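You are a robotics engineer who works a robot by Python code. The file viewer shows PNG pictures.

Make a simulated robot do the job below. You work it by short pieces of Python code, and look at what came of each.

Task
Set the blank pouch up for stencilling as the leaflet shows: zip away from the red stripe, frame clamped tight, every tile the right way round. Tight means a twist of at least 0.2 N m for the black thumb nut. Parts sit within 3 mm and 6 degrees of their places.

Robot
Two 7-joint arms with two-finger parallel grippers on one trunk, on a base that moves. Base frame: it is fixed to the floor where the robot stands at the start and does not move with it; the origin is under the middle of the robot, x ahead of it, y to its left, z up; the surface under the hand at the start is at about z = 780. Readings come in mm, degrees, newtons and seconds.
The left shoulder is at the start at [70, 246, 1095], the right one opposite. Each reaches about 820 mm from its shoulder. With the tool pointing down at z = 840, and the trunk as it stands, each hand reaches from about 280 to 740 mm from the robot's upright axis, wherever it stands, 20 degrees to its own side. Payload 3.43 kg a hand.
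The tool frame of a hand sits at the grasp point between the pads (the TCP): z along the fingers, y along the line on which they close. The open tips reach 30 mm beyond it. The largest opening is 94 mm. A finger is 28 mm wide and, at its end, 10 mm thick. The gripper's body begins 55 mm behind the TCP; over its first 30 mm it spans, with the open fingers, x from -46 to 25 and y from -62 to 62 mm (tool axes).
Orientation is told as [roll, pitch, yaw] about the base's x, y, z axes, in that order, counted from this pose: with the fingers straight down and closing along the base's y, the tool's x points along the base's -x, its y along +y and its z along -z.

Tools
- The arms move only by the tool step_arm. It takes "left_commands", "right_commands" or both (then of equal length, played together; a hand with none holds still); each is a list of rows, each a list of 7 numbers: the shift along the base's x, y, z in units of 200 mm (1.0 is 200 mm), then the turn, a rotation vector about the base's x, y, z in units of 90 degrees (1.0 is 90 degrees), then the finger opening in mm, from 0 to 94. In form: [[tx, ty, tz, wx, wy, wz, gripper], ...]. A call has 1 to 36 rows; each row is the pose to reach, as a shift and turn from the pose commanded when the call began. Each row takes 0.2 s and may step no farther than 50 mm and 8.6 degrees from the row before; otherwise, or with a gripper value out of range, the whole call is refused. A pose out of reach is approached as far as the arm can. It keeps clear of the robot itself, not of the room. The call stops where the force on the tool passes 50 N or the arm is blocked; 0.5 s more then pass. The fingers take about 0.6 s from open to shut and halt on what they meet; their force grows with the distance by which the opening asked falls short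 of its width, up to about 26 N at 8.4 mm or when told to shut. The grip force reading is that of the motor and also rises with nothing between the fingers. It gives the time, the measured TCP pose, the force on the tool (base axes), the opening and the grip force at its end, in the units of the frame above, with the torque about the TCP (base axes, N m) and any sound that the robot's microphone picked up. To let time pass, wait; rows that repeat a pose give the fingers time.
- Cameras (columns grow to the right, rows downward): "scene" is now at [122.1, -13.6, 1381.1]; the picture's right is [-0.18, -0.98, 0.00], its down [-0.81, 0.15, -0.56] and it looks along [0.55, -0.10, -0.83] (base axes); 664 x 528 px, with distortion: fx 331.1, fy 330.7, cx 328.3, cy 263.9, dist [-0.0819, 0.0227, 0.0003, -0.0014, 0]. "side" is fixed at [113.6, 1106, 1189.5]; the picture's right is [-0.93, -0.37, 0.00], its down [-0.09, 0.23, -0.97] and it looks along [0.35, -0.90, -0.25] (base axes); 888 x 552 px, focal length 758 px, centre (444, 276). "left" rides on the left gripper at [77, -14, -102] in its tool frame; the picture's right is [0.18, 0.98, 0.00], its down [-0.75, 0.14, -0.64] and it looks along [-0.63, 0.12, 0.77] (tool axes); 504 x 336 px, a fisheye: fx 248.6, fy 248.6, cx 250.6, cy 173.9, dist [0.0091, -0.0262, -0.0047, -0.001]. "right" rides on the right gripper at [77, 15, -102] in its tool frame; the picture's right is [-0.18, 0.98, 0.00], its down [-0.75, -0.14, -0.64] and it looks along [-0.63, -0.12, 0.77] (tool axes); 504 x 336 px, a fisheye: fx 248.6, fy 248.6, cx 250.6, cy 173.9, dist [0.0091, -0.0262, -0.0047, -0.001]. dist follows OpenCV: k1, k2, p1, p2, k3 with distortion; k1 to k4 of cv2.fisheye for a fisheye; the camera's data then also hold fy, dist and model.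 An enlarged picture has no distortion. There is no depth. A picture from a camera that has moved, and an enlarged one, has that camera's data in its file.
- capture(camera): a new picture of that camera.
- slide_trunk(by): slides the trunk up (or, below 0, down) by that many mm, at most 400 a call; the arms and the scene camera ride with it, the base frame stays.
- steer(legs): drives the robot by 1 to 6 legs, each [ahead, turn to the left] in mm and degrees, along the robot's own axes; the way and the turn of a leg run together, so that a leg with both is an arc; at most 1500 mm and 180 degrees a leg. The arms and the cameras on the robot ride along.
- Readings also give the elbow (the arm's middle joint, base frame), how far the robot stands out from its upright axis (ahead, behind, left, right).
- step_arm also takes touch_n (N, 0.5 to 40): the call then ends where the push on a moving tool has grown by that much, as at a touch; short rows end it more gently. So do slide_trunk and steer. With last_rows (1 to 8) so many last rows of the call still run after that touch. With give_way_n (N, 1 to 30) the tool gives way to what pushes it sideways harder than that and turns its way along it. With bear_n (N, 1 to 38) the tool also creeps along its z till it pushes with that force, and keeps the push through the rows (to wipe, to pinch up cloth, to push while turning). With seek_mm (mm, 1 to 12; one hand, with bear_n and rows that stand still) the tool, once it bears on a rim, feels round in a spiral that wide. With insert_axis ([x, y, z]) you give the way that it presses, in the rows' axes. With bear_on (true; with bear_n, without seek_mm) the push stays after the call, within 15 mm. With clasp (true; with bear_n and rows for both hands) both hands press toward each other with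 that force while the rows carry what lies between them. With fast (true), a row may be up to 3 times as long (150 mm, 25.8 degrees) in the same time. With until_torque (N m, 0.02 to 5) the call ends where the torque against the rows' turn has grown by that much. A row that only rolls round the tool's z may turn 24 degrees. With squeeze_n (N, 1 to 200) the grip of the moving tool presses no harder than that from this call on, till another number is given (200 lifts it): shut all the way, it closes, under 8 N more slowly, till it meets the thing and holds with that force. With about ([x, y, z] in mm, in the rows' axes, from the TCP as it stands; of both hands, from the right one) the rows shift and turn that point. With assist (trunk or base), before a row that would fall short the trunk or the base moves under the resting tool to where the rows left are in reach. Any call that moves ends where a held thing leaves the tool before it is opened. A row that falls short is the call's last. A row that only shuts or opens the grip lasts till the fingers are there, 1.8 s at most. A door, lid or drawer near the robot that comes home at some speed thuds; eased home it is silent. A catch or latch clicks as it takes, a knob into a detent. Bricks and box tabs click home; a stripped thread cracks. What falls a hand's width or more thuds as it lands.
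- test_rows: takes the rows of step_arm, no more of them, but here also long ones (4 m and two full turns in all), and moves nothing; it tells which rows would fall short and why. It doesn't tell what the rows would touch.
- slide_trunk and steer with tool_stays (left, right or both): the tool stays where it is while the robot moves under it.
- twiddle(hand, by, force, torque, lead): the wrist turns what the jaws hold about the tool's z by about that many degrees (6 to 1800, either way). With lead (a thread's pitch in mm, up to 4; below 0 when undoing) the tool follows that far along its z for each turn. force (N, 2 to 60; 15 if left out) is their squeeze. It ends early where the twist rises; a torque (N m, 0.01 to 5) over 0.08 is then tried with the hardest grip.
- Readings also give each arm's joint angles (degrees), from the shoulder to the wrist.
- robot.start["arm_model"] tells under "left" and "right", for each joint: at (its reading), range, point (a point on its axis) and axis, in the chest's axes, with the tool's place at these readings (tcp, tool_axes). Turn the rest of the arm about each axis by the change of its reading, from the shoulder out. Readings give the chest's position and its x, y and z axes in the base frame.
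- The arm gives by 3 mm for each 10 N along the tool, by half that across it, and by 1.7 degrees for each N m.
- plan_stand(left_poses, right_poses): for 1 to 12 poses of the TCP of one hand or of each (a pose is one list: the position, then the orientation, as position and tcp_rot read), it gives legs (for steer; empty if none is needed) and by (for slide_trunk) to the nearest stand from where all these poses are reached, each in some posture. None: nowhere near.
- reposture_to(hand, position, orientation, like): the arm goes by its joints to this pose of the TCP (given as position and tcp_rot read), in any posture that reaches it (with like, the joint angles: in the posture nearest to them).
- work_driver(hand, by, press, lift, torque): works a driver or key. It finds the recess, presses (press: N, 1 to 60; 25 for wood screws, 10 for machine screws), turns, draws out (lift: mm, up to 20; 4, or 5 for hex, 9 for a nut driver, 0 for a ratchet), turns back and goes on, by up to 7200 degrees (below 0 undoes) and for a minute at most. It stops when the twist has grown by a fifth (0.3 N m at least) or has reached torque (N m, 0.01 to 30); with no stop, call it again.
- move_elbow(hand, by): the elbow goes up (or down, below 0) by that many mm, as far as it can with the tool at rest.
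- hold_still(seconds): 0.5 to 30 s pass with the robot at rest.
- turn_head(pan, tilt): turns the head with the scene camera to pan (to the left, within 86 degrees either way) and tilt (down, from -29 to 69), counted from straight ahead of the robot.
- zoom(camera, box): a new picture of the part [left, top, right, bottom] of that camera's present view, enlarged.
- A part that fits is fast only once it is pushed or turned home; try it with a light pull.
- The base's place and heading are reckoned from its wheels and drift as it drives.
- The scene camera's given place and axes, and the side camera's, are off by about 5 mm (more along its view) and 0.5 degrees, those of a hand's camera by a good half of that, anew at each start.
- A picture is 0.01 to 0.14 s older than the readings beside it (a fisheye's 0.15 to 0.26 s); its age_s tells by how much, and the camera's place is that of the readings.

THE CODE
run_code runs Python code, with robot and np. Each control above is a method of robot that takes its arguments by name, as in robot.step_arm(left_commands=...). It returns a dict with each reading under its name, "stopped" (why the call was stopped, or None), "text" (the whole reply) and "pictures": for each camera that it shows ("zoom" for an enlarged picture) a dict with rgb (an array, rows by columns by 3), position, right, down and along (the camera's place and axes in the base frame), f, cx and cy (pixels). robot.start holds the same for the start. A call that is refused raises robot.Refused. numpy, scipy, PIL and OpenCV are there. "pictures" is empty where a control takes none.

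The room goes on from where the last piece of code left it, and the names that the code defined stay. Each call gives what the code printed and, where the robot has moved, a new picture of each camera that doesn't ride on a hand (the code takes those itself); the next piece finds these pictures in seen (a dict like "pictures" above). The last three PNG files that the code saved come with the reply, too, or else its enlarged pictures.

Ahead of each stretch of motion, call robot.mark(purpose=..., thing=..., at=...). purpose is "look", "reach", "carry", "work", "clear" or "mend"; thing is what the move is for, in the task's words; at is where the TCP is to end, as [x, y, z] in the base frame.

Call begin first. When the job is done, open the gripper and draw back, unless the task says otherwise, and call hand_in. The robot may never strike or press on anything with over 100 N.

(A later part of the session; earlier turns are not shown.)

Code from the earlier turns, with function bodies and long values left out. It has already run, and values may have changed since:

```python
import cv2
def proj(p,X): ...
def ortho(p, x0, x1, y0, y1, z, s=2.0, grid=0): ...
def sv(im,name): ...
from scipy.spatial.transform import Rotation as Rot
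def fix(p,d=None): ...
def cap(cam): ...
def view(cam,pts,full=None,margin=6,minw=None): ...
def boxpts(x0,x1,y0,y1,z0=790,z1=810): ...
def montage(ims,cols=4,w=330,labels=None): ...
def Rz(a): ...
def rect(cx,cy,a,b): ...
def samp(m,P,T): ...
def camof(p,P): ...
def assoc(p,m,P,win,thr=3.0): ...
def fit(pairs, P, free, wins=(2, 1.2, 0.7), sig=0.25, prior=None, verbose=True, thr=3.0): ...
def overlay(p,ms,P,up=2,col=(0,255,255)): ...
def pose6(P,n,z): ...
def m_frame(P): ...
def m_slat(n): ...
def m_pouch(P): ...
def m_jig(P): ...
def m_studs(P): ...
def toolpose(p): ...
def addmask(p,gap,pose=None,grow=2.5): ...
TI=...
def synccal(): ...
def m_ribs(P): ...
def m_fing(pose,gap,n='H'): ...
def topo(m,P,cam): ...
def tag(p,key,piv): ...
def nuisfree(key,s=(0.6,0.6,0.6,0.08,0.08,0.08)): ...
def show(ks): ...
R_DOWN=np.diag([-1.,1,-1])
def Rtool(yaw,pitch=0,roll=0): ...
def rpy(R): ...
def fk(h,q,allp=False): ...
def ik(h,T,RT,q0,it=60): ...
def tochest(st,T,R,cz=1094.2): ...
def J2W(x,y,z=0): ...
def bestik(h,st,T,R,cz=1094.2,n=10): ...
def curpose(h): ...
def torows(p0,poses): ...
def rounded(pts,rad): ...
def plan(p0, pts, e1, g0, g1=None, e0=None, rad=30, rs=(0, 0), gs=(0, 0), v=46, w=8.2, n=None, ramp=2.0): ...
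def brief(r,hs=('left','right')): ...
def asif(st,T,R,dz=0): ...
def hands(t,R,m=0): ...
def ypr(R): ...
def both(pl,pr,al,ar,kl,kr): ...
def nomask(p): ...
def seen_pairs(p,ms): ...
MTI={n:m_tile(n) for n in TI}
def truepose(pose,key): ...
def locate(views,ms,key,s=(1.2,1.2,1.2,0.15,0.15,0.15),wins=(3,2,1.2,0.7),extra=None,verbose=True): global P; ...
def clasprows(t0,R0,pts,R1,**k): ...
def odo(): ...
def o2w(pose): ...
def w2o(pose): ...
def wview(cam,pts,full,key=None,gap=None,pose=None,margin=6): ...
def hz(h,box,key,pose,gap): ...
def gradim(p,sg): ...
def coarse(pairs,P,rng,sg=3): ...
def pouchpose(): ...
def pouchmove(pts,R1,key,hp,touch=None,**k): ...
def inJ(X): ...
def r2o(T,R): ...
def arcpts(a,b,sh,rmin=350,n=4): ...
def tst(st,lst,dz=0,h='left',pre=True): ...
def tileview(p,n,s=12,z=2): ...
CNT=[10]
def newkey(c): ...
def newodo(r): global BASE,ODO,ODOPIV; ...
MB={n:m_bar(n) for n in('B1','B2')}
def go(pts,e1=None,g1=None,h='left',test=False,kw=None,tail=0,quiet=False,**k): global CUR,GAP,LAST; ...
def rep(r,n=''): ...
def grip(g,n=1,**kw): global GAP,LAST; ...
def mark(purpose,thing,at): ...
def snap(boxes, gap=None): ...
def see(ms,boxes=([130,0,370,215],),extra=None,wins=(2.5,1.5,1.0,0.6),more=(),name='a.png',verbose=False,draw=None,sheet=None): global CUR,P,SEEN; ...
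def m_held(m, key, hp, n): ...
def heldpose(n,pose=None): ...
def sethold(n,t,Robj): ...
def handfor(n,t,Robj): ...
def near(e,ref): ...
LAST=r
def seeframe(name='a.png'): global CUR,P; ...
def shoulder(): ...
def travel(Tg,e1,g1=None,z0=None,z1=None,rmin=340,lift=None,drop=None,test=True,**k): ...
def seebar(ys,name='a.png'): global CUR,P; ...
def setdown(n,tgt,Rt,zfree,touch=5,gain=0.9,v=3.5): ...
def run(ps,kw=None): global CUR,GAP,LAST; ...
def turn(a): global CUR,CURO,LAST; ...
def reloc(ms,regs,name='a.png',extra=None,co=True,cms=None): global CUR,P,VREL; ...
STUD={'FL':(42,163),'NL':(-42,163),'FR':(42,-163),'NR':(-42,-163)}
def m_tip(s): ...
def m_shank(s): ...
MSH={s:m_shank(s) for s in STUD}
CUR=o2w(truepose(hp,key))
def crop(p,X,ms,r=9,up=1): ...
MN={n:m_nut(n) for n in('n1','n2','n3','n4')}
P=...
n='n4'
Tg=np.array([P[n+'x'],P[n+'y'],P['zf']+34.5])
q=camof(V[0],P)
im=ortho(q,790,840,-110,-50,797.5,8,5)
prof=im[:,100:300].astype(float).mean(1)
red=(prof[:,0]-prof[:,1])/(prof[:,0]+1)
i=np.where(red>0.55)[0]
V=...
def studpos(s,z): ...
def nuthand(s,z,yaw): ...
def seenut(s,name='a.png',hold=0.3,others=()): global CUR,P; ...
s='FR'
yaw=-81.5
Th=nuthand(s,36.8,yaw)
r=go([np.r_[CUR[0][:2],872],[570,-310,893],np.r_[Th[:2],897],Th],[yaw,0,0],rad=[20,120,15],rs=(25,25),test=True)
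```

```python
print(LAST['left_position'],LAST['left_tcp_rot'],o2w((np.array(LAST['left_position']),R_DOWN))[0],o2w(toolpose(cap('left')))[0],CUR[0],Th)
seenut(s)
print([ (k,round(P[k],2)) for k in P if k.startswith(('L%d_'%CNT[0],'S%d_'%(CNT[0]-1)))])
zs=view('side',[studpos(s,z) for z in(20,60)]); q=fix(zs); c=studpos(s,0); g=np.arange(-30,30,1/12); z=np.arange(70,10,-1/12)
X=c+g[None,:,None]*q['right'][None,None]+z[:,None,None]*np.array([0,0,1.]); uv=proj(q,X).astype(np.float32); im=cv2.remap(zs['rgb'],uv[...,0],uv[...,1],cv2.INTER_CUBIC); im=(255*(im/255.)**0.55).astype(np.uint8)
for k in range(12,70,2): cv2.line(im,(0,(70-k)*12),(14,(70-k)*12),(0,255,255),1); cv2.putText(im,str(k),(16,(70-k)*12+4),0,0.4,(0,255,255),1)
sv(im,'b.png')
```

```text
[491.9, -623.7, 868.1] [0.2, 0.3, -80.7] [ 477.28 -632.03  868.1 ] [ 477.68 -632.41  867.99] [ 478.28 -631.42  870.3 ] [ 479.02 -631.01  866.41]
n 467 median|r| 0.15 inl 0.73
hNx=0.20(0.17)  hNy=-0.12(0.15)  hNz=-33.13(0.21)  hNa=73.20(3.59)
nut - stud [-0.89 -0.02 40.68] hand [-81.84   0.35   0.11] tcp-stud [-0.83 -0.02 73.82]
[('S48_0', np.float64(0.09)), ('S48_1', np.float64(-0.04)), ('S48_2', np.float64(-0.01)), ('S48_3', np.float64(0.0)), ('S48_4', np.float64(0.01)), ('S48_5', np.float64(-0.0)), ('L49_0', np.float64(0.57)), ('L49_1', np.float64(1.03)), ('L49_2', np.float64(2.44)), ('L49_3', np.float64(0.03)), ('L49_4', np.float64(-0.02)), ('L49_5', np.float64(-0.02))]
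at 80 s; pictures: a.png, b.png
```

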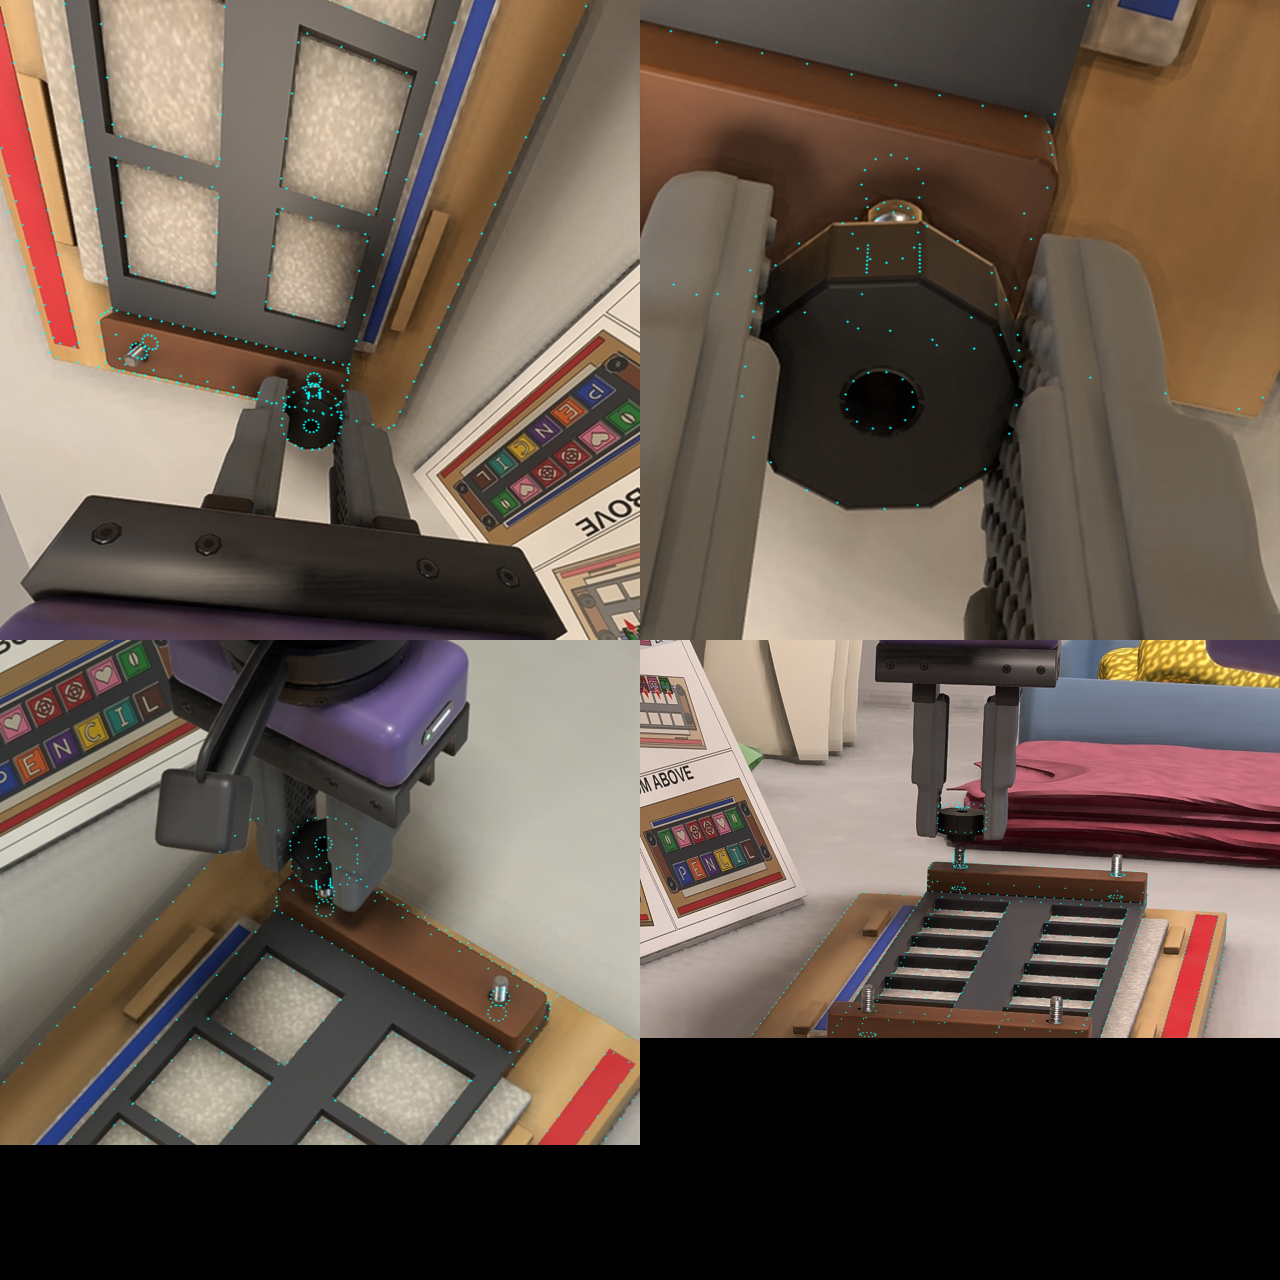

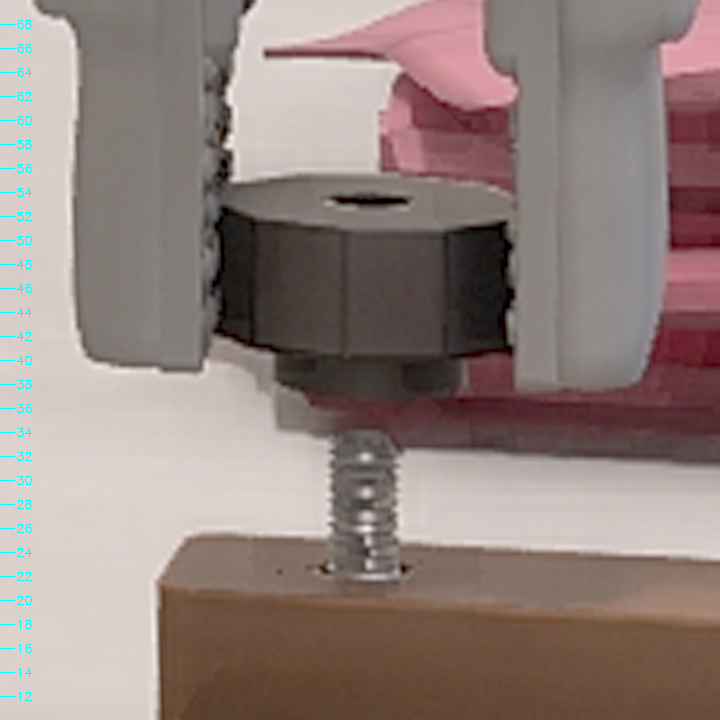

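```python
CUR=o2w(toolpose(cap('left')))
V,key,hp,full=snap([[90,0,410,215],[150,0,350,150]])
for ms,nm in(([m_frame],'frame'),([m_jig],'jig'),([m_pouch],'pouch'),([MB['B2']],'bar'),([m_frame,m_jig,m_pouch,MB['B2']],'all')):
  for p in V:
    Q=fit([(p,m) for m in ms],P,nuisfree(key,(1.2,1.2,1.2,.12,.12,.12)),wins=(1.5,1,0.6),verbose=False)
    A=[a for a in (assoc(p,m,Q,0.6) for m in ms) if a]; rr=np.concatenate([((proj(camof(p,Q),samp(a['m'],Q,a['T'])[0])-a['uv'])*a['n']).sum(1)/a['ppm'] for a in A]) if A else np.array([9])
    print(nm,np.array([Q['%s_%d'%(key,i)] for i in range(6)]),len(rr),np.median(abs(rr)).round(2))
sv(np.hstack([overlay(p,[m_frame,m_jig,m_pouch,MB['B2']],P) for p in V]),'a.png')
```

```text
frame [ 0.45  1.12  2.1   0.04  0.01 -0.03] 86 0.11
frame [ 0.71  1.13  0.43  0.02 -0.   -0.01] 48 0.06
jig [-0.94  0.27 -0.39  0.01  0.01  0.02] 44 0.1
jig [-0.59 -1.12  0.3  -0.02  0.02  0.01] 13 0.13
pouch [ 0.15 -0.05 -0.76  0.   -0.01 -0.02] 46 0.14
pouch [-0.32 -0.13 -0.05  0.    0.   -0.02] 26 0.1
bar [-0.36 -0.28  0.59 -0.    0.01 -0.01] 60 0.08
bar [ 0.06 -0.29  0.46 -0.   -0.01 -0.02] 38 0.05
all [-0.18 -0.26  0.62  0.    0.02 -0.04] 197 0.14
all [ 0.99 -0.03  0.92  0.02 -0.03 -0.05] 113 0.13
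at 80 s; pictures: none, as the robot has not moved
```

```python
HELD=[]; GONE=set(['n4'])
def occluders(P):
    B=[]
    R,t=pose6(P,'F',P['zf'])
    for c,h in [((s*156.4,0),(21.6,58)) for s in(-1,1)]+[((0,0),(178,11.2))]+[((0,s*54.4),(178,3.6)) for s in(-1,1)]+[((46*i,0),(3.2,58)) for i in range(-2,3)]:
        B.append((R,t+R@[c[0],c[1],3],np.array([h[0],h[1],3.])))
    for n in('B1','B2'):
        R,t=pose6(P,n,P['zf']); B.append((R,t+[0,0,6],np.array([57.5,12,6.])))
    R,t=pose6(P,'U',0); B.append((R,t,np.array([143,69.5,2.])))
    def tileb(R,t):
        for s in(-1,1):
            B.append((R,t+R@[s*17.5,0,8],np.array([1.5,19,8.]))); B.append((R,t+R@[0,s*17.5,8],np.array([19,1.5,8.])))
        B.append((R,t+R@[0,0,1],np.array([19,19,1.])))
    def nutb(R,t):
        for a in(0,60,120): B.append((R@Rz(a),t+R@[0,0,9.3],np.array([11,6.4,5.7])))
    for n in TI:
        if n not in GONE: tileb(*pose6(P,n,P['zf']))
    for n in MN:
        if n not in GONE: nutb(*pose6(P,n,P['zf']))
    for kind,m in HELD:
        R,t,_=m(P); (tileb if kind=='tile' else nutb)(R,t)
    for n in('S1','S2','S3'):
        R,t=pose6(P,n,P['zf']); B.append((R,t+[0,0,6],np.array([55,3.8,6.])))
    return B
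def visible(X,cam,P,shrink=0.5):
    ok=np.ones(len(X),bool); cam=np.asarray(cam,float); c=X.mean(0); rad=np.linalg.norm(X-c,axis=1).max()
    for R,t,h in occluders(P):
        if np.linalg.norm(t-c)>rad+np.linalg.norm(h)+120: continue
        h=np.maximum(h-shrink,0.2); o=(X-t)@R; d=(cam-X)@R; d=np.where(np.abs(d)<1e-9,1e-9,d); a=(-h-o)/d; b=(h-o)/d
        ok&=~((np.minimum(a,b).max(1)<np.maximum(a,b).min(1))&(np.maximum(a,b).min(1)>0)&(np.minimum(a,b).max(1)<1))
    return ok
_topo3=topo
def topo(m,P,cam):
    T=_topo3(m,P,cam)
    if len(T)==0: return T
    return T[visible(samp(m,P,T)[0],cam,P)]
def seen_pairs(p,ms):
    out=[]; q=camof(p,P); H,W=p['rgb'].shape[:2]
    for m in ms:
        T=topo(m,P,q['position'])
        if len(T)==0: continue
        X,_=samp(m,P,T); uv=proj(q,X); ok=((X-q['position'])@q['along']>10)&(uv[:,0]>0)&(uv[:,0]<W)&(uv[:,1]>0)&(uv[:,1]<H)
        if ok.sum()>5: out.append((p,m))
    return out
def m_frame(P):
    R,t=pose6(P,'F',P['zf']); h=P['Ft']; pr=[(rect(0,0,P['FL'],P['FW']),0,h,'sil',-8)]
    for i in range(6):
        for s in(-1,1): pr.append((rect((i-2.5)*P['Fpi'],s*P['Fro'],P['Fw'],P['Fw']),0,h,'hole',7))
    return R,t,pr
def armmask(p,hpose=None,r=75):
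    # blank the hand and wrist in a scene or side picture
    T,R=hpose or CUR; q=camof(p,P); H,W=p['rgb'].shape[:2]; M=np.zeros((H,W),np.uint8); g=LAST['left_finger_gap']/2
    for b in [(-50,30,-66,66,-140,-52),(-45,45,-45,45,-260,-140),(50,105,-42,14,-140,-80),(-16,16,g-2,g+17,-55,32),(-16,16,-g-17,-g+2,-55,32)]:
        cv2.fillConvexPoly(M,cv2.convexHull(np.clip(proj(q,np.array(boxpts(*b),float)@R.T+T),-20000,20000).astype(np.int32)),1)
    hsv=cv2.cvtColor(p['rgb'],cv2.COLOR_RGB2HSV); pm=((hsv[...,0]>122)&(hsv[...,0]<140)&(hsv[...,1]>60)).astype(np.uint8)
    n,lab,st,_=cv2.connectedComponentsWithStats(pm)
    for i in range(1,n):
        if st[i,4]>0.03*H*W: M|=cv2.dilate((lab==i).astype(np.uint8),np.ones((9,9),np.uint8))
    p['mask']=M>0; return p
def scenev(regs):
    fs=cap('scene'); kS=newkey('S')
    for k in nuisfree(kS): P[k]=0.
    return [armmask(wview('scene',b,fs,kS)) for b in regs],nuisfree(kS,(1,1,1,.1,.1,.1))
def jreg(x,y,a=50,b=50,z=40): return [J2W(x+i,y+j,k) for i in(-a,a) for j in(-b,b) for k in(0,z)]
VS,nS=scenev([jreg(0,135,100,55),jreg(0,0,100,70),jreg(-10,-135,90,55)])
VD=[armmask(view('side',jreg(0,ys,100,30))) for ys in(150,-150)]
mh=m_held(MN['n4'],key,hp,'hN'); HELD=[('nut',mh)]; P['hNa']=71.4-7
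Vz=hz('left',[205,85,305,185],key,hp,24.3)
JM=[m_frame,m_jig,m_pouch,MB['B1'],MB['B2']]
pp=sum([seen_pairs(p,JM) for p in V+VS+VD],[])+[(Vz,mh),(VD[1],mh)]
P=fit(pp,P,{**nuisfree(key,(1.2,1.2,1.2,.12,.12,.12)),**nS,**{k:1 for k in 'Fx Fy B1x B1y B2x B2y Ux Uy'.split()},**{k:.3 for k in 'Fz Uz B1z B2z Fa B1a B2a Ua hNx hNy hNz Fw'.split()},'hNa':8},wins=(1.5,1,0.7,0.5),verbose=2)
for n in('F','B1','B2','U'): print(n,inJ(pose6(P,n,0)[1]),P[n+'a']-P['Ja'])
CUR=o2w(truepose(hp,key)); print('nut - stud',inJ(heldpose('hN')[0])-[P['D'+s+'x'],P['D'+s+'y'],0])
sv(montage([overlay(p,JM+[mh],P) for p in V+VS+[Vz]],3,520),'a.png')
```

```text
n 3578 median|r| 0.07 inl 0.93
L50_0=-0.13(0.17)  L50_1=0.10(0.23)  L50_2=0.09(0.19)  L50_3=0.00(0.11)  L50_4=0.09(0.10)  L50_5=-0.06(0.07)  S51_0=-0.44(0.55)  S51_1=-0.27(0.61)  S51_2=-0.09(0.38)  S51_3=0.05(0.05)  S51_4=-0.02(0.05)  S51_5=0.04(0.02)  Fx=421.97(0.04)  Fy=-472.56(0.15)  B1x=408.17(0.12)  B1y=-309.41(0.17)  B2x=436.40(0.12)  B2y=-634.33(0.19)  Ux=422.15(0.08)  Uy=-472.35(0.26)  Fz=801.38(0.05)  Uz=798.43(0.14)  B1z=807.45(0.07)  B2z=807.33(0.07)  Fa=95.23(0.02)  B1a=5.19(0.13)  B2a=5.16(0.11)  Ua=-85.20(0.02)  hNx=0.27(0.18)  hNy=0.01(0.18)  hNz=-33.26(0.20)  Fw=39.74(0.05)  hNa=65.47(5.39)
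F [-0.28 -0.19  4.76] 90.05609365052854
B1 [  0.69 163.54  10.84] 0.018794790311176257
B2 [  -0.49 -162.6    10.72] -0.014787661137413366
U [-0.08  0.01  1.82] -90.37126980740076
nut - stud [-1.62 -0.94 38.21]
at 80 s; pictures: a.png
```

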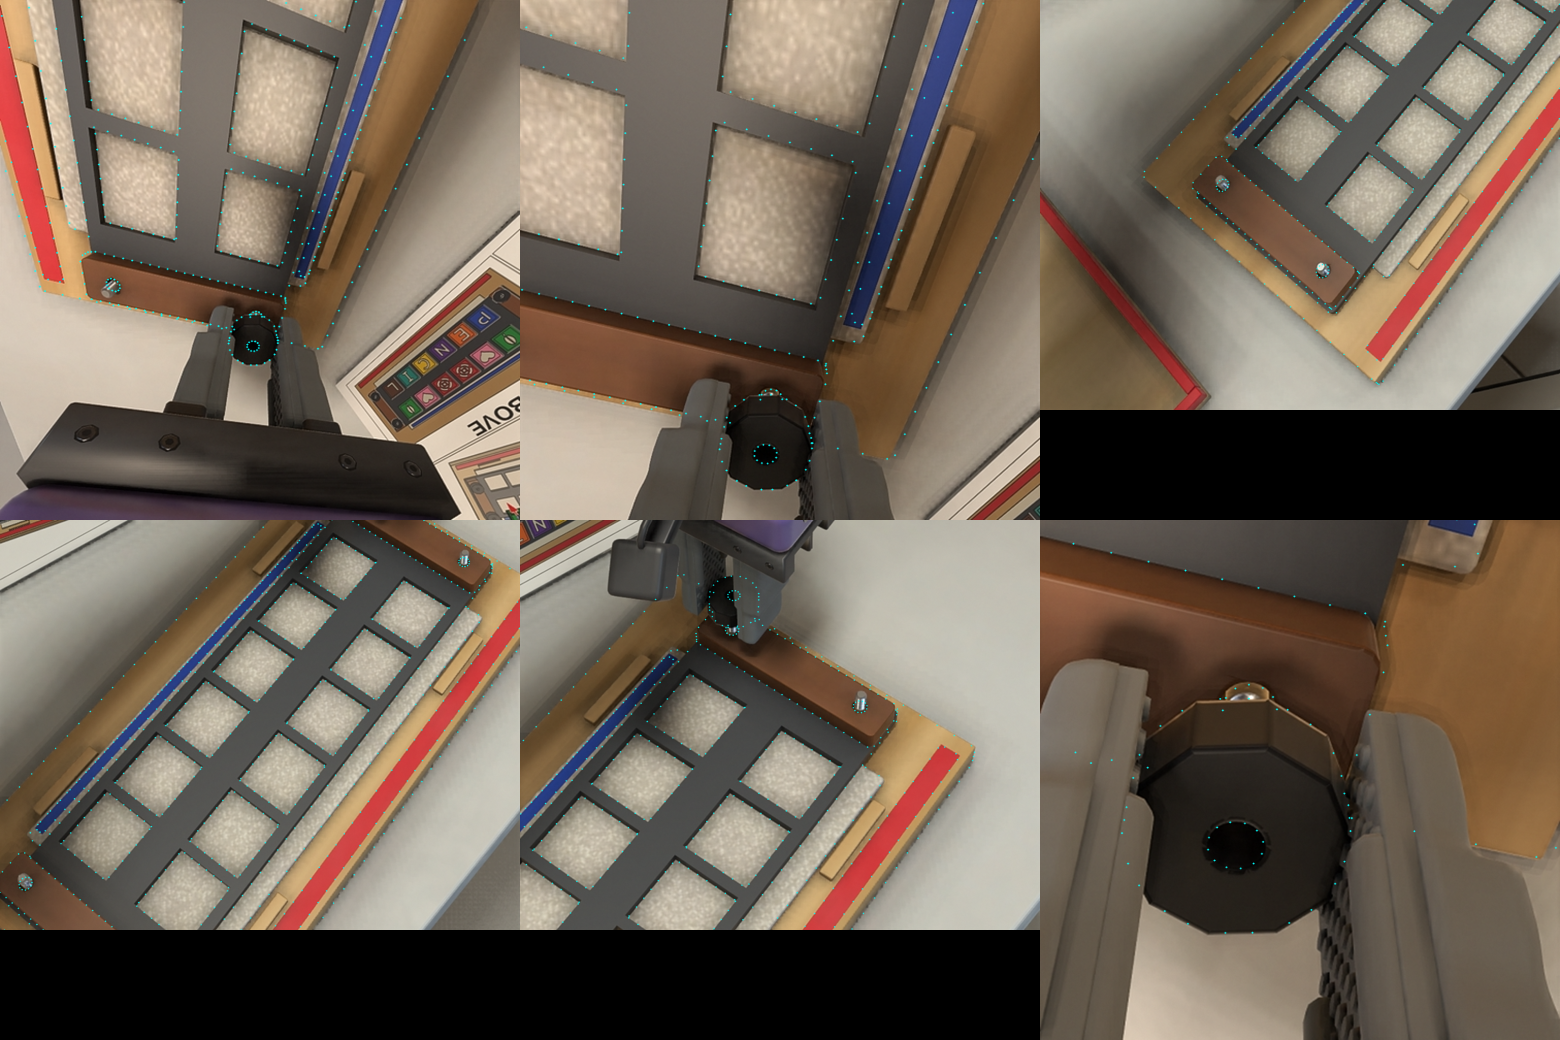

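```python
for k,v in STUD.items(): P['D'+k+'x'],P['D'+k+'y']=v
P['DFRy']=P['DNRy']=-163.2
def sideview(s,name='b.png'):
    zs=view('side',[studpos(s,z) for z in(20,60)]); q=fix(zs); c=studpos(s,0); g=np.arange(-30,30,1/12); z=np.arange(64,14,-1/12)
    v=c-q['position']; u=np.array([v[1],-v[0],0]); u/=np.linalg.norm(u)
    X=c+g[None,:,None]*u[None,None]+z[:,None,None]*np.array([0,0,1.]); uv=proj(q,X).astype(np.float32); im=cv2.remap(zs['rgb'],uv[...,0],uv[...,1],cv2.INTER_CUBIC); im=(255*(im/255.)**0.55).astype(np.uint8)
    for k in range(16,64,2): cv2.line(im,(0,(64-k)*12),(14,(64-k)*12),(0,255,255),1); cv2.putText(im,str(k),(16,(64-k)*12+4),0,0.4,(0,255,255),1)
    cv2.line(im,(360,0),(360,25),(0,255,255),1); cv2.line(im,(360,575),(360,600),(0,255,255),1)
    if name: sv(im,name)
    return im
def seenut(s,name='a.png',hold=0.3,held=True):
    global P,CUR,HELD
    x,y=STUD[s]; CUR=o2w(toolpose(cap('left'))); VS,nS=scenev([jreg(x*0.5,y*0.8,70,60)])
    V,key,hp,full=snap([[110,0,390,200],[205,85,305,185]]); mh=m_held(MN['n4'],key,hp,'hN'); HELD=[('nut',mh)]
    pp=sum([seen_pairs(p,JM) for p in V+VS],[])+[(V[1],mh)]
    P=fit(pp,P,{**nuisfree(key,(1.2,1.2,1.2,.12,.12,.12)),**nS,**{k:hold for k in 'hNx hNy hNz'.split()},'hNa':15},wins=(2.5,1.5,1,0.6),verbose=1)
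    CUR=o2w(truepose(hp,key)); t,R=heldpose('hN'); o=[P['D'+s+'x'],P['D'+s+'y'],0]; print('nut - stud',inJ(t)-o,'hand',ypr(CUR[1]),'tcp-stud',inJ(CUR[0])-o)
    if name: sv(montage([overlay(p,[mh]+JM,P) for p in V]+[sideview(s,None)],3,520),name)
d=Rz(P['Ja'])@np.array([0.8,0.8,0]); T0,R0=CUR; R1=Rtool(ypr(R0)[0])
ps=[(T0+d*0.8+[0,0,-1.3],R1,0),(T0+d+[0,0,-2.6],R1,0)]+[(T0+d+[0,0,-z],R1,0) for z in (3.6,4.6,5.6,6.6,7.6,8.6)]
r=run(ps,dict(touch_n=3)); seenut(s)
```

```text
[8 rows] t 82.0 stop: stopped in row 5 (left hand): the force on the tool changed by as much as was asked; the commanded pose now lies on the row's line, as far along as the tool got F [-0.9, 1.1, -0.3] M [-0.06, -0.01, 0.01] gap 24.3 grip 26.1 q [100.5, -15.0, 43.8, 52.0, -27.0, -72.4, 27.5] cz 1165.7 left joints allow a turn about the tool's z of: [210.0, -90.0] | stopped in row 5 (left hand): the force on the tool changed by as much as was asked; the commanded pose now lies on the row's line, as far along as the tool got
n 598 median|r| 0.06 inl 0.90
hNx=0.30(0.19)  hNy=0.07(0.19)  hNz=-33.23(0.26)  hNa=66.43(6.18)
nut - stud [ 1.3  -0.41 32.94] hand [-81.89   0.07  -0.2 ] tcp-stud [ 1.34 -0.16 66.17]
at 82 s; pictures: scene, side, a.png
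```

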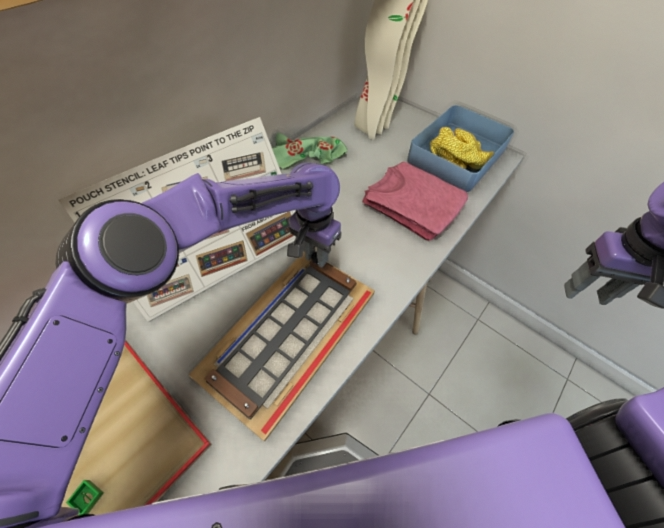

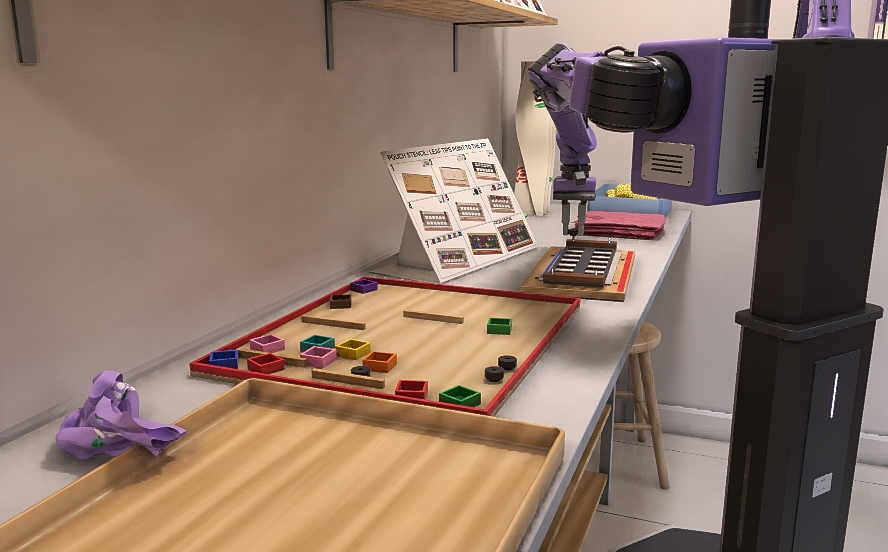

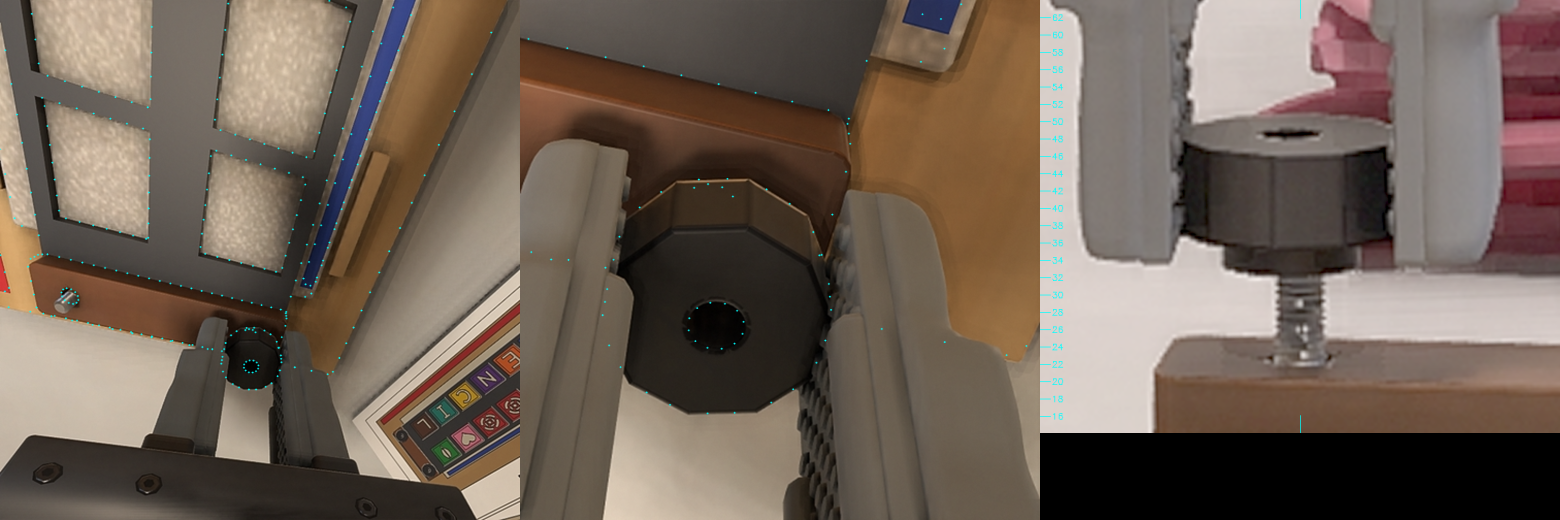

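```python
mark('work','black thumb nut',nuthand(s,23,yaw))
d=Rz(P['Ja'])@np.array([-1.0,0.3,0]); T0,R0=CUR
r=run([(T0+d*f,R0,0) for f in(0.5,1,1,1)],dict(bear_n=4)); seenut(s)
```

```text
[4 rows] t 83.1 stop: None F [0.1, 0.2, -0.1] M [0.03, 0.0, 0.02] gap 24.3 grip 26.3 q [99.9, -15.3, 43.5, 51.7, -27.3, -71.9, 27.4] cz 1165.7 left joints allow a turn about the tool's z of: [210.0, -90.0]
n 587 median|r| 0.05 inl 0.91
hNx=0.30(0.19)  hNy=0.10(0.18)  hNz=-33.23(0.26)  hNa=66.45(6.12)
nut - stud [ 0.61 -0.16 29.35] hand [-81.9    0.19  -0.28] tcp-stud [ 0.66  0.03 62.58]
at 83 s; pictures: scene, side, a.png
```

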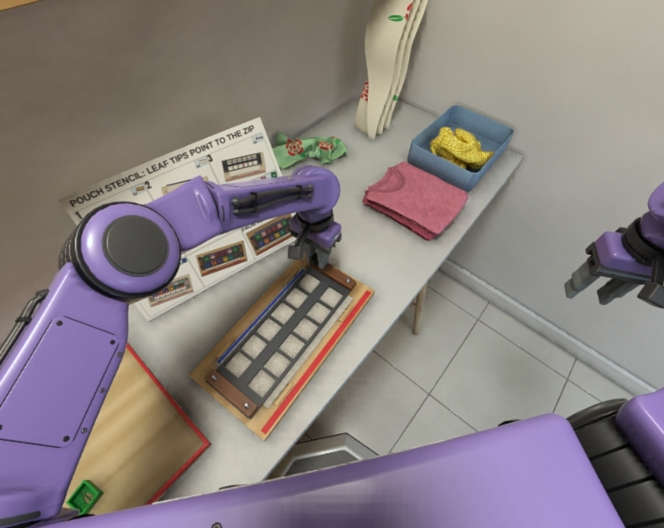

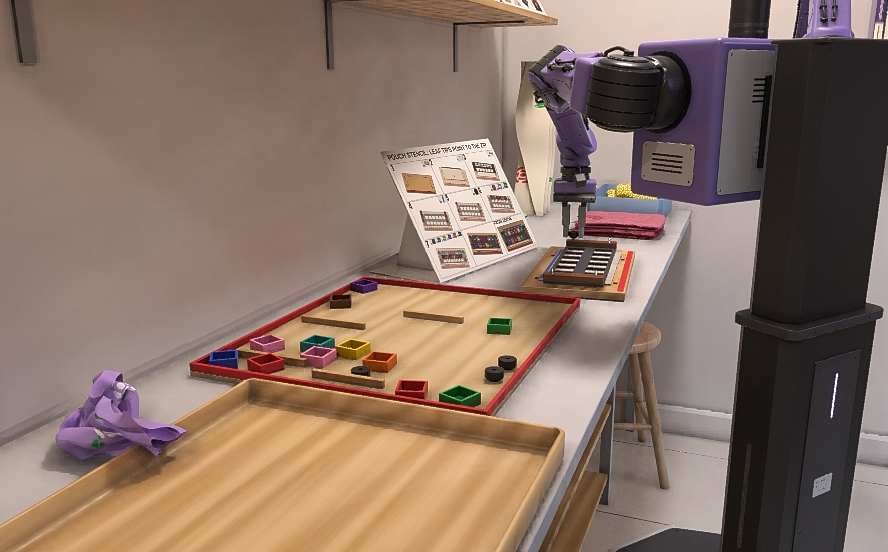

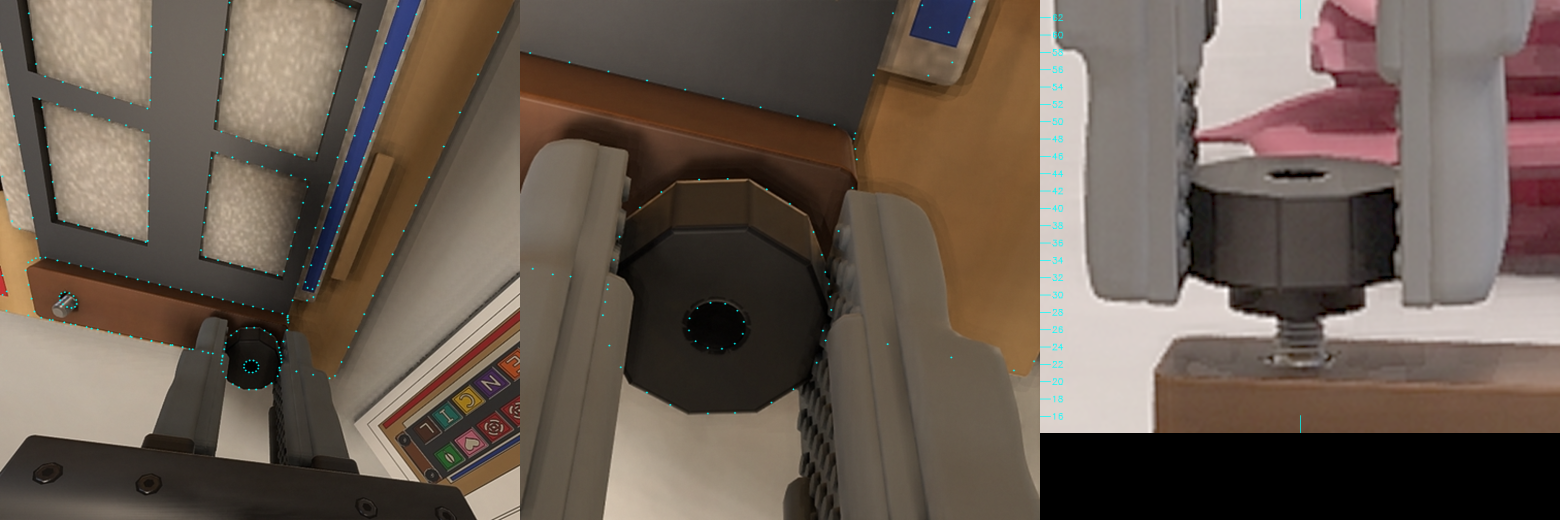

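```python
def screw(deg,bear=4,tq=0.15,pre=2):
    global CUR,LAST
    n=int(np.ceil(abs(deg)/22)); rows=[[0,0,0,0,0,0,0]]*pre+[[0,0,0,*map(float,Rot.from_euler('z',-deg*(i+1)/n,degrees=True).as_rotvec()/(np.pi/2)),0] for i in range(n)]
    r=robot.step_arm(left_commands=rows,bear_n=bear,until_torque=tq); LAST=r; rep(r,len(rows)); return r
r=screw(190); seenut(s)
```

```text
[11 rows] t 85.8 stop: None F [0.7, -3.8, 2.3] M [0.03, 0.01, 0.01] gap 24.3 grip 25.6 q [89.4, -8.2, 65.0, 51.7, -50.6, -83.4, -152.2] cz 1165.7 left joints allow a turn about the tool's z of: [20.0, -240.0]
n 496 median|r| 0.06 inl 0.84
hNx=0.30(0.19)  hNy=0.09(0.20)  hNz=-33.21(0.26)  hNa=66.56(6.23)
nut - stud [-2.52 -0.79 26.19] hand [88.5   0.13 -0.19] tcp-stud [-2.57 -1.01 59.4 ]
at 86 s; pictures: scene, side, a.png
```

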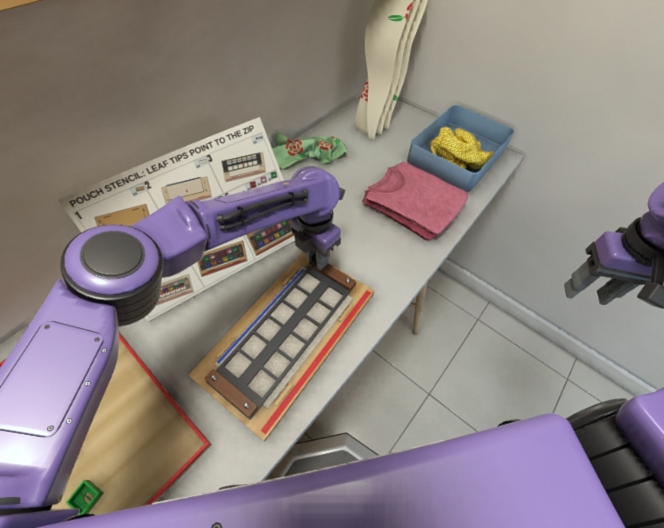

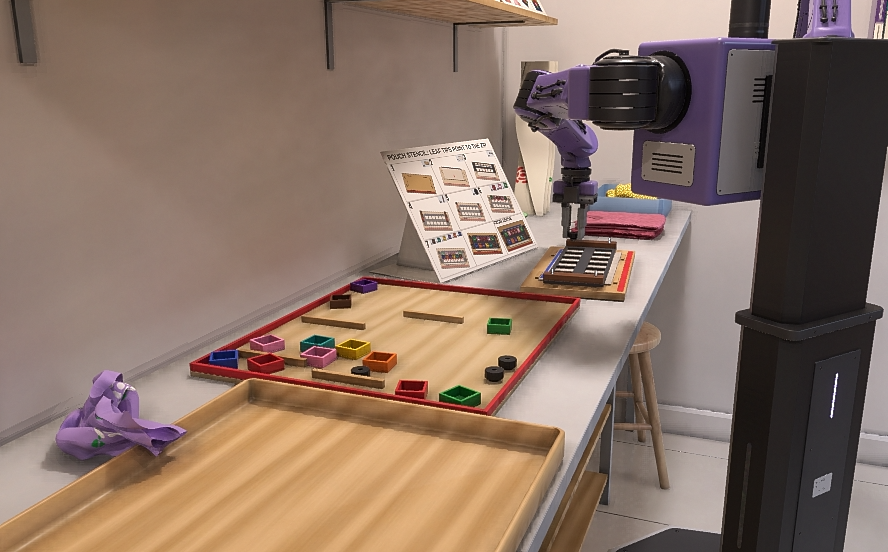

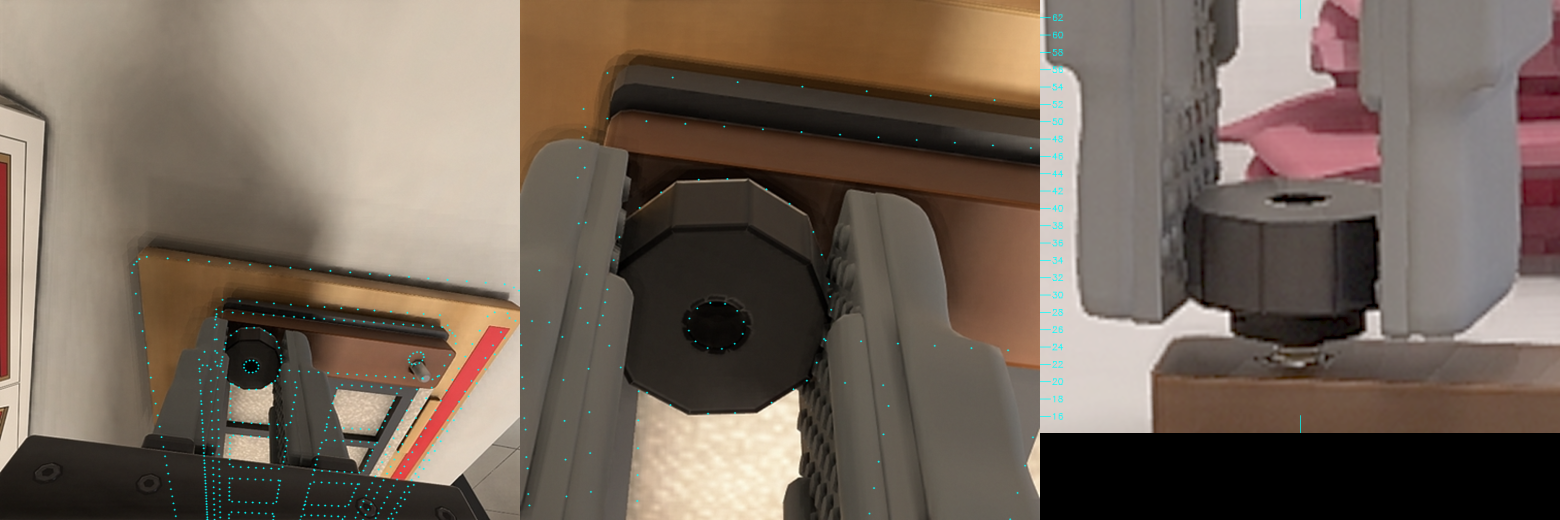

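```python
r=robot.twiddle(hand='left',by=1260,force=15,torque=0.3,lead=1.5); LAST=r; rep(r); print(r['left_position'],r['left_tcp_rot'])
sideview(s,'a.png'); GAP=r['left_finger_gap']
```

```text
[ rows] t 145.9 stop: None F [0.2, 0.3, 0.6] M [0.0, 0.01, -0.02] gap 38.4 grip 0.0 q [97.8, -13.4, 48.1, 52.5, -34.6, -72.9, -159.2] cz 1163.5 fingers rolled: 900.0 | strokes: 6
[491.8, -623.6, 852.5] [-1.0, 0.5, 89.5]
at 146 s; pictures: scene, side, a.png
```

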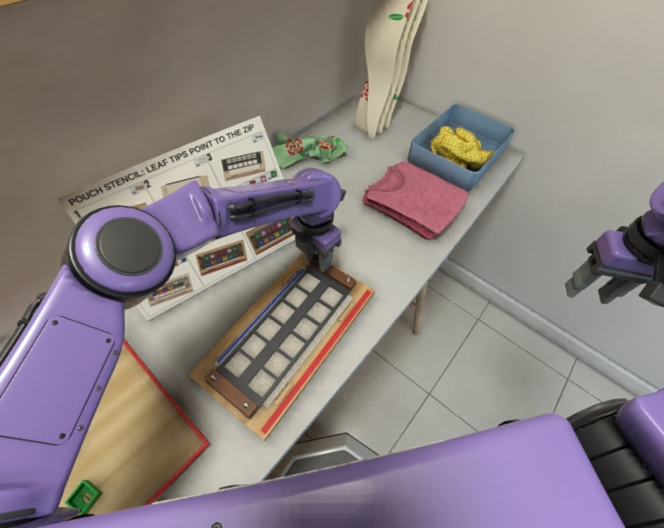

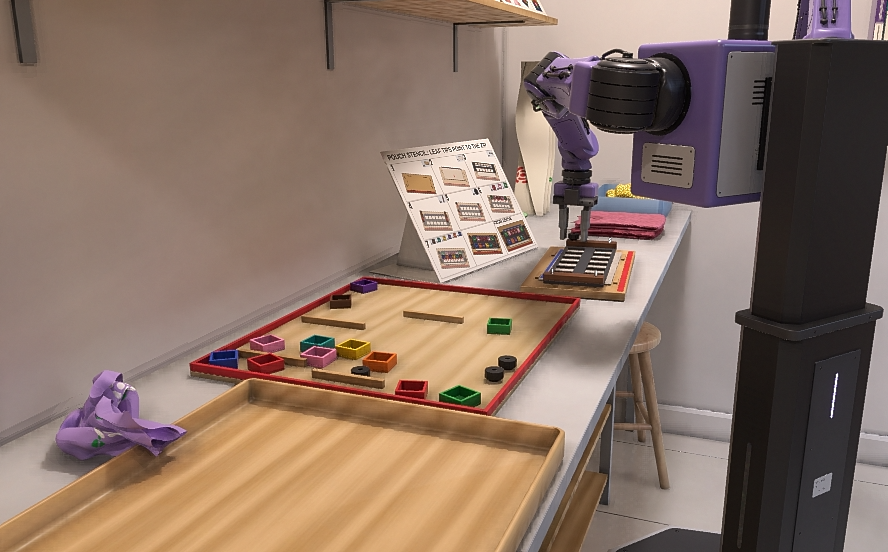

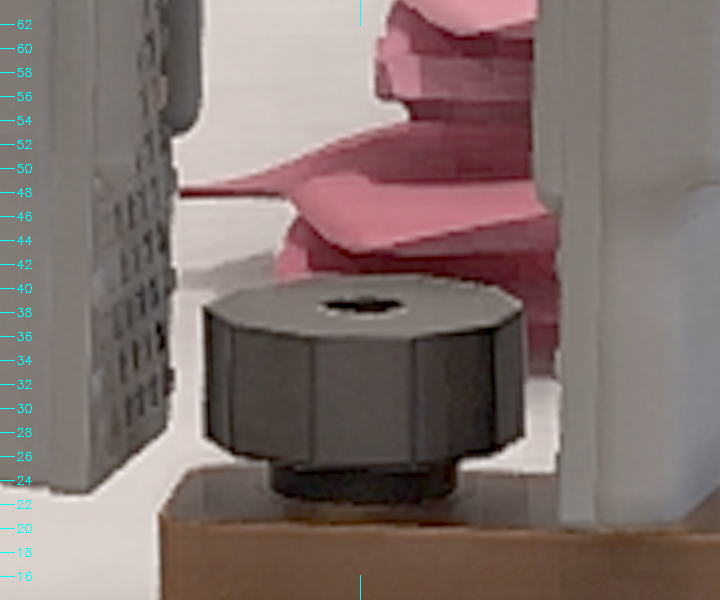

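```python
r=robot.twiddle(hand='left',by=720,force=15,torque=0.3,lead=1.0); LAST=r; rep(r); print(r['left_position'],r['left_tcp_rot']); print(r['text'][-600:])
sideview(s,'a.png'); GAP=r['left_finger_gap']
```

```text
[ rows] t 220.5 stop: None F [0.1, 1.1, -0.1] M [0.01, -0.01, -0.03] gap 38.4 grip 0.1 q [101.4, -17.4, 39.0, 51.8, -23.3, -69.0, -165.1] cz 1163.2 fingers rolled: 480.0 | strokes: 9
[493.0, -624.5, 852.0] [-0.5, 0.4, 88.9]
tcp_rot: [-0.2, 0.1, -61.9]
right_force: [0.1, 0.4, -0.4]
right_mean force: [-0.15, -0.21, 0.03]
right_torque: [-0.01, -0.01, 0.03]
right_finger_gap: 46.1
right_grip_force: 0.1
right_joint angles: [169.5, 11.3, -47.5, 126.1, 11.8, -44.7, -12.1]
right_elbow: [16.8, -580.6, 1433.8]
trunk travel left (down, up): [-744.0, 96.0]
robot x, y, heading: [94.7, -236.4, -36.8]
stands out: [631.0, 272.0, 314.0, 559.0]
chest position: [96.7, -236.7, 1163.2]
chest axes: [[0.8007, -0.599, -0.0002], [0.599, 0.8007, 0.0002], [0.0001, -0.0002, 1.0]]
head pan, tilt: [-10.6, 55.8]
fingers rolled: 480.0
strokes: 9
at 221 s; pictures: scene, side, a.png
```

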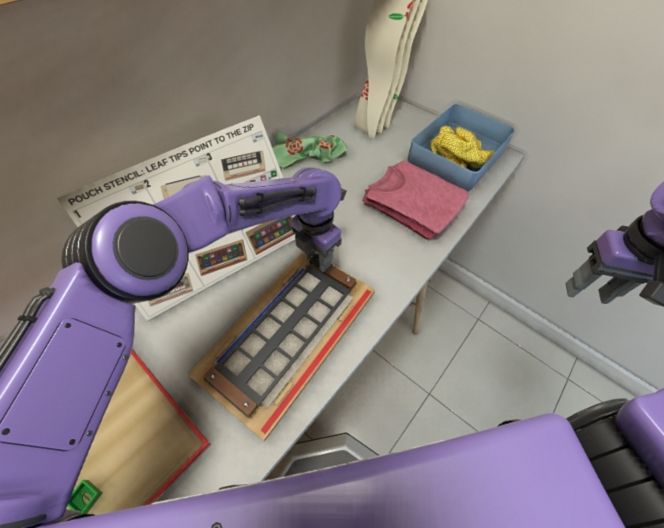

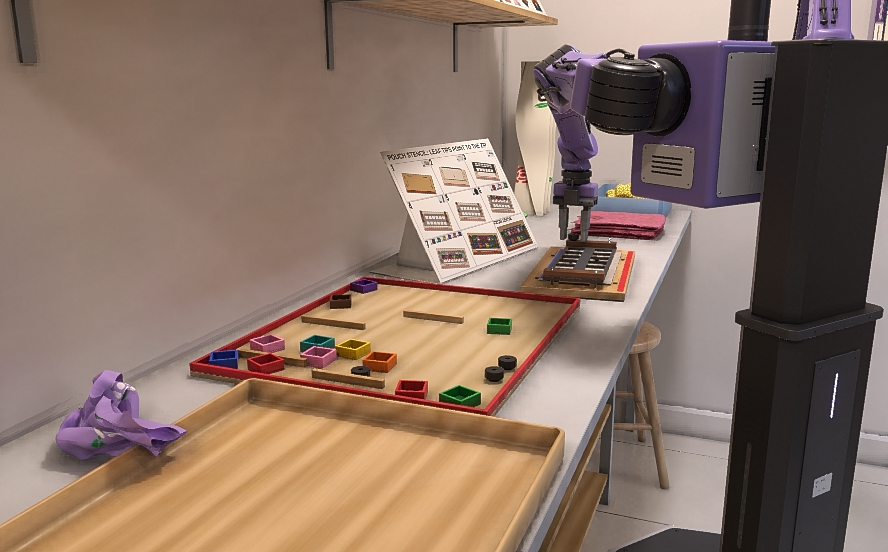

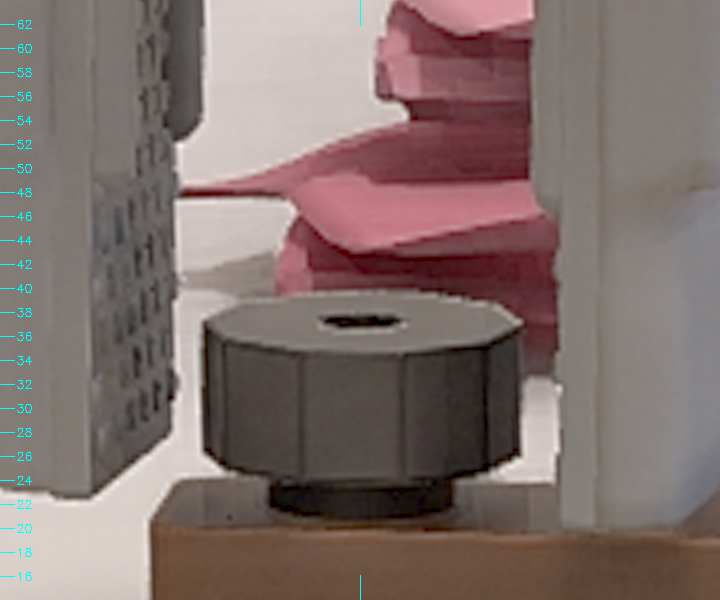

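```python
zs=view('side',jreg(0,150,100,40,45)); sv(overlay(zs,JM,P,1),'a.png')
zs2=view('side',jreg(0,-150,100,40,45)); sv(overlay(zs2,JM,P,1),'b.png')
CUR=o2w(toolpose(cap('left'))); HELD=[]
VS,nS=scenev([jreg(0,135,100,55),jreg(-10,-135,90,55)]); sv(np.hstack([overlay(p,JM,P,1) for p in VS]),'c.png')
```

```text
at 221 s; pictures: a.png, b.png, c.png
```

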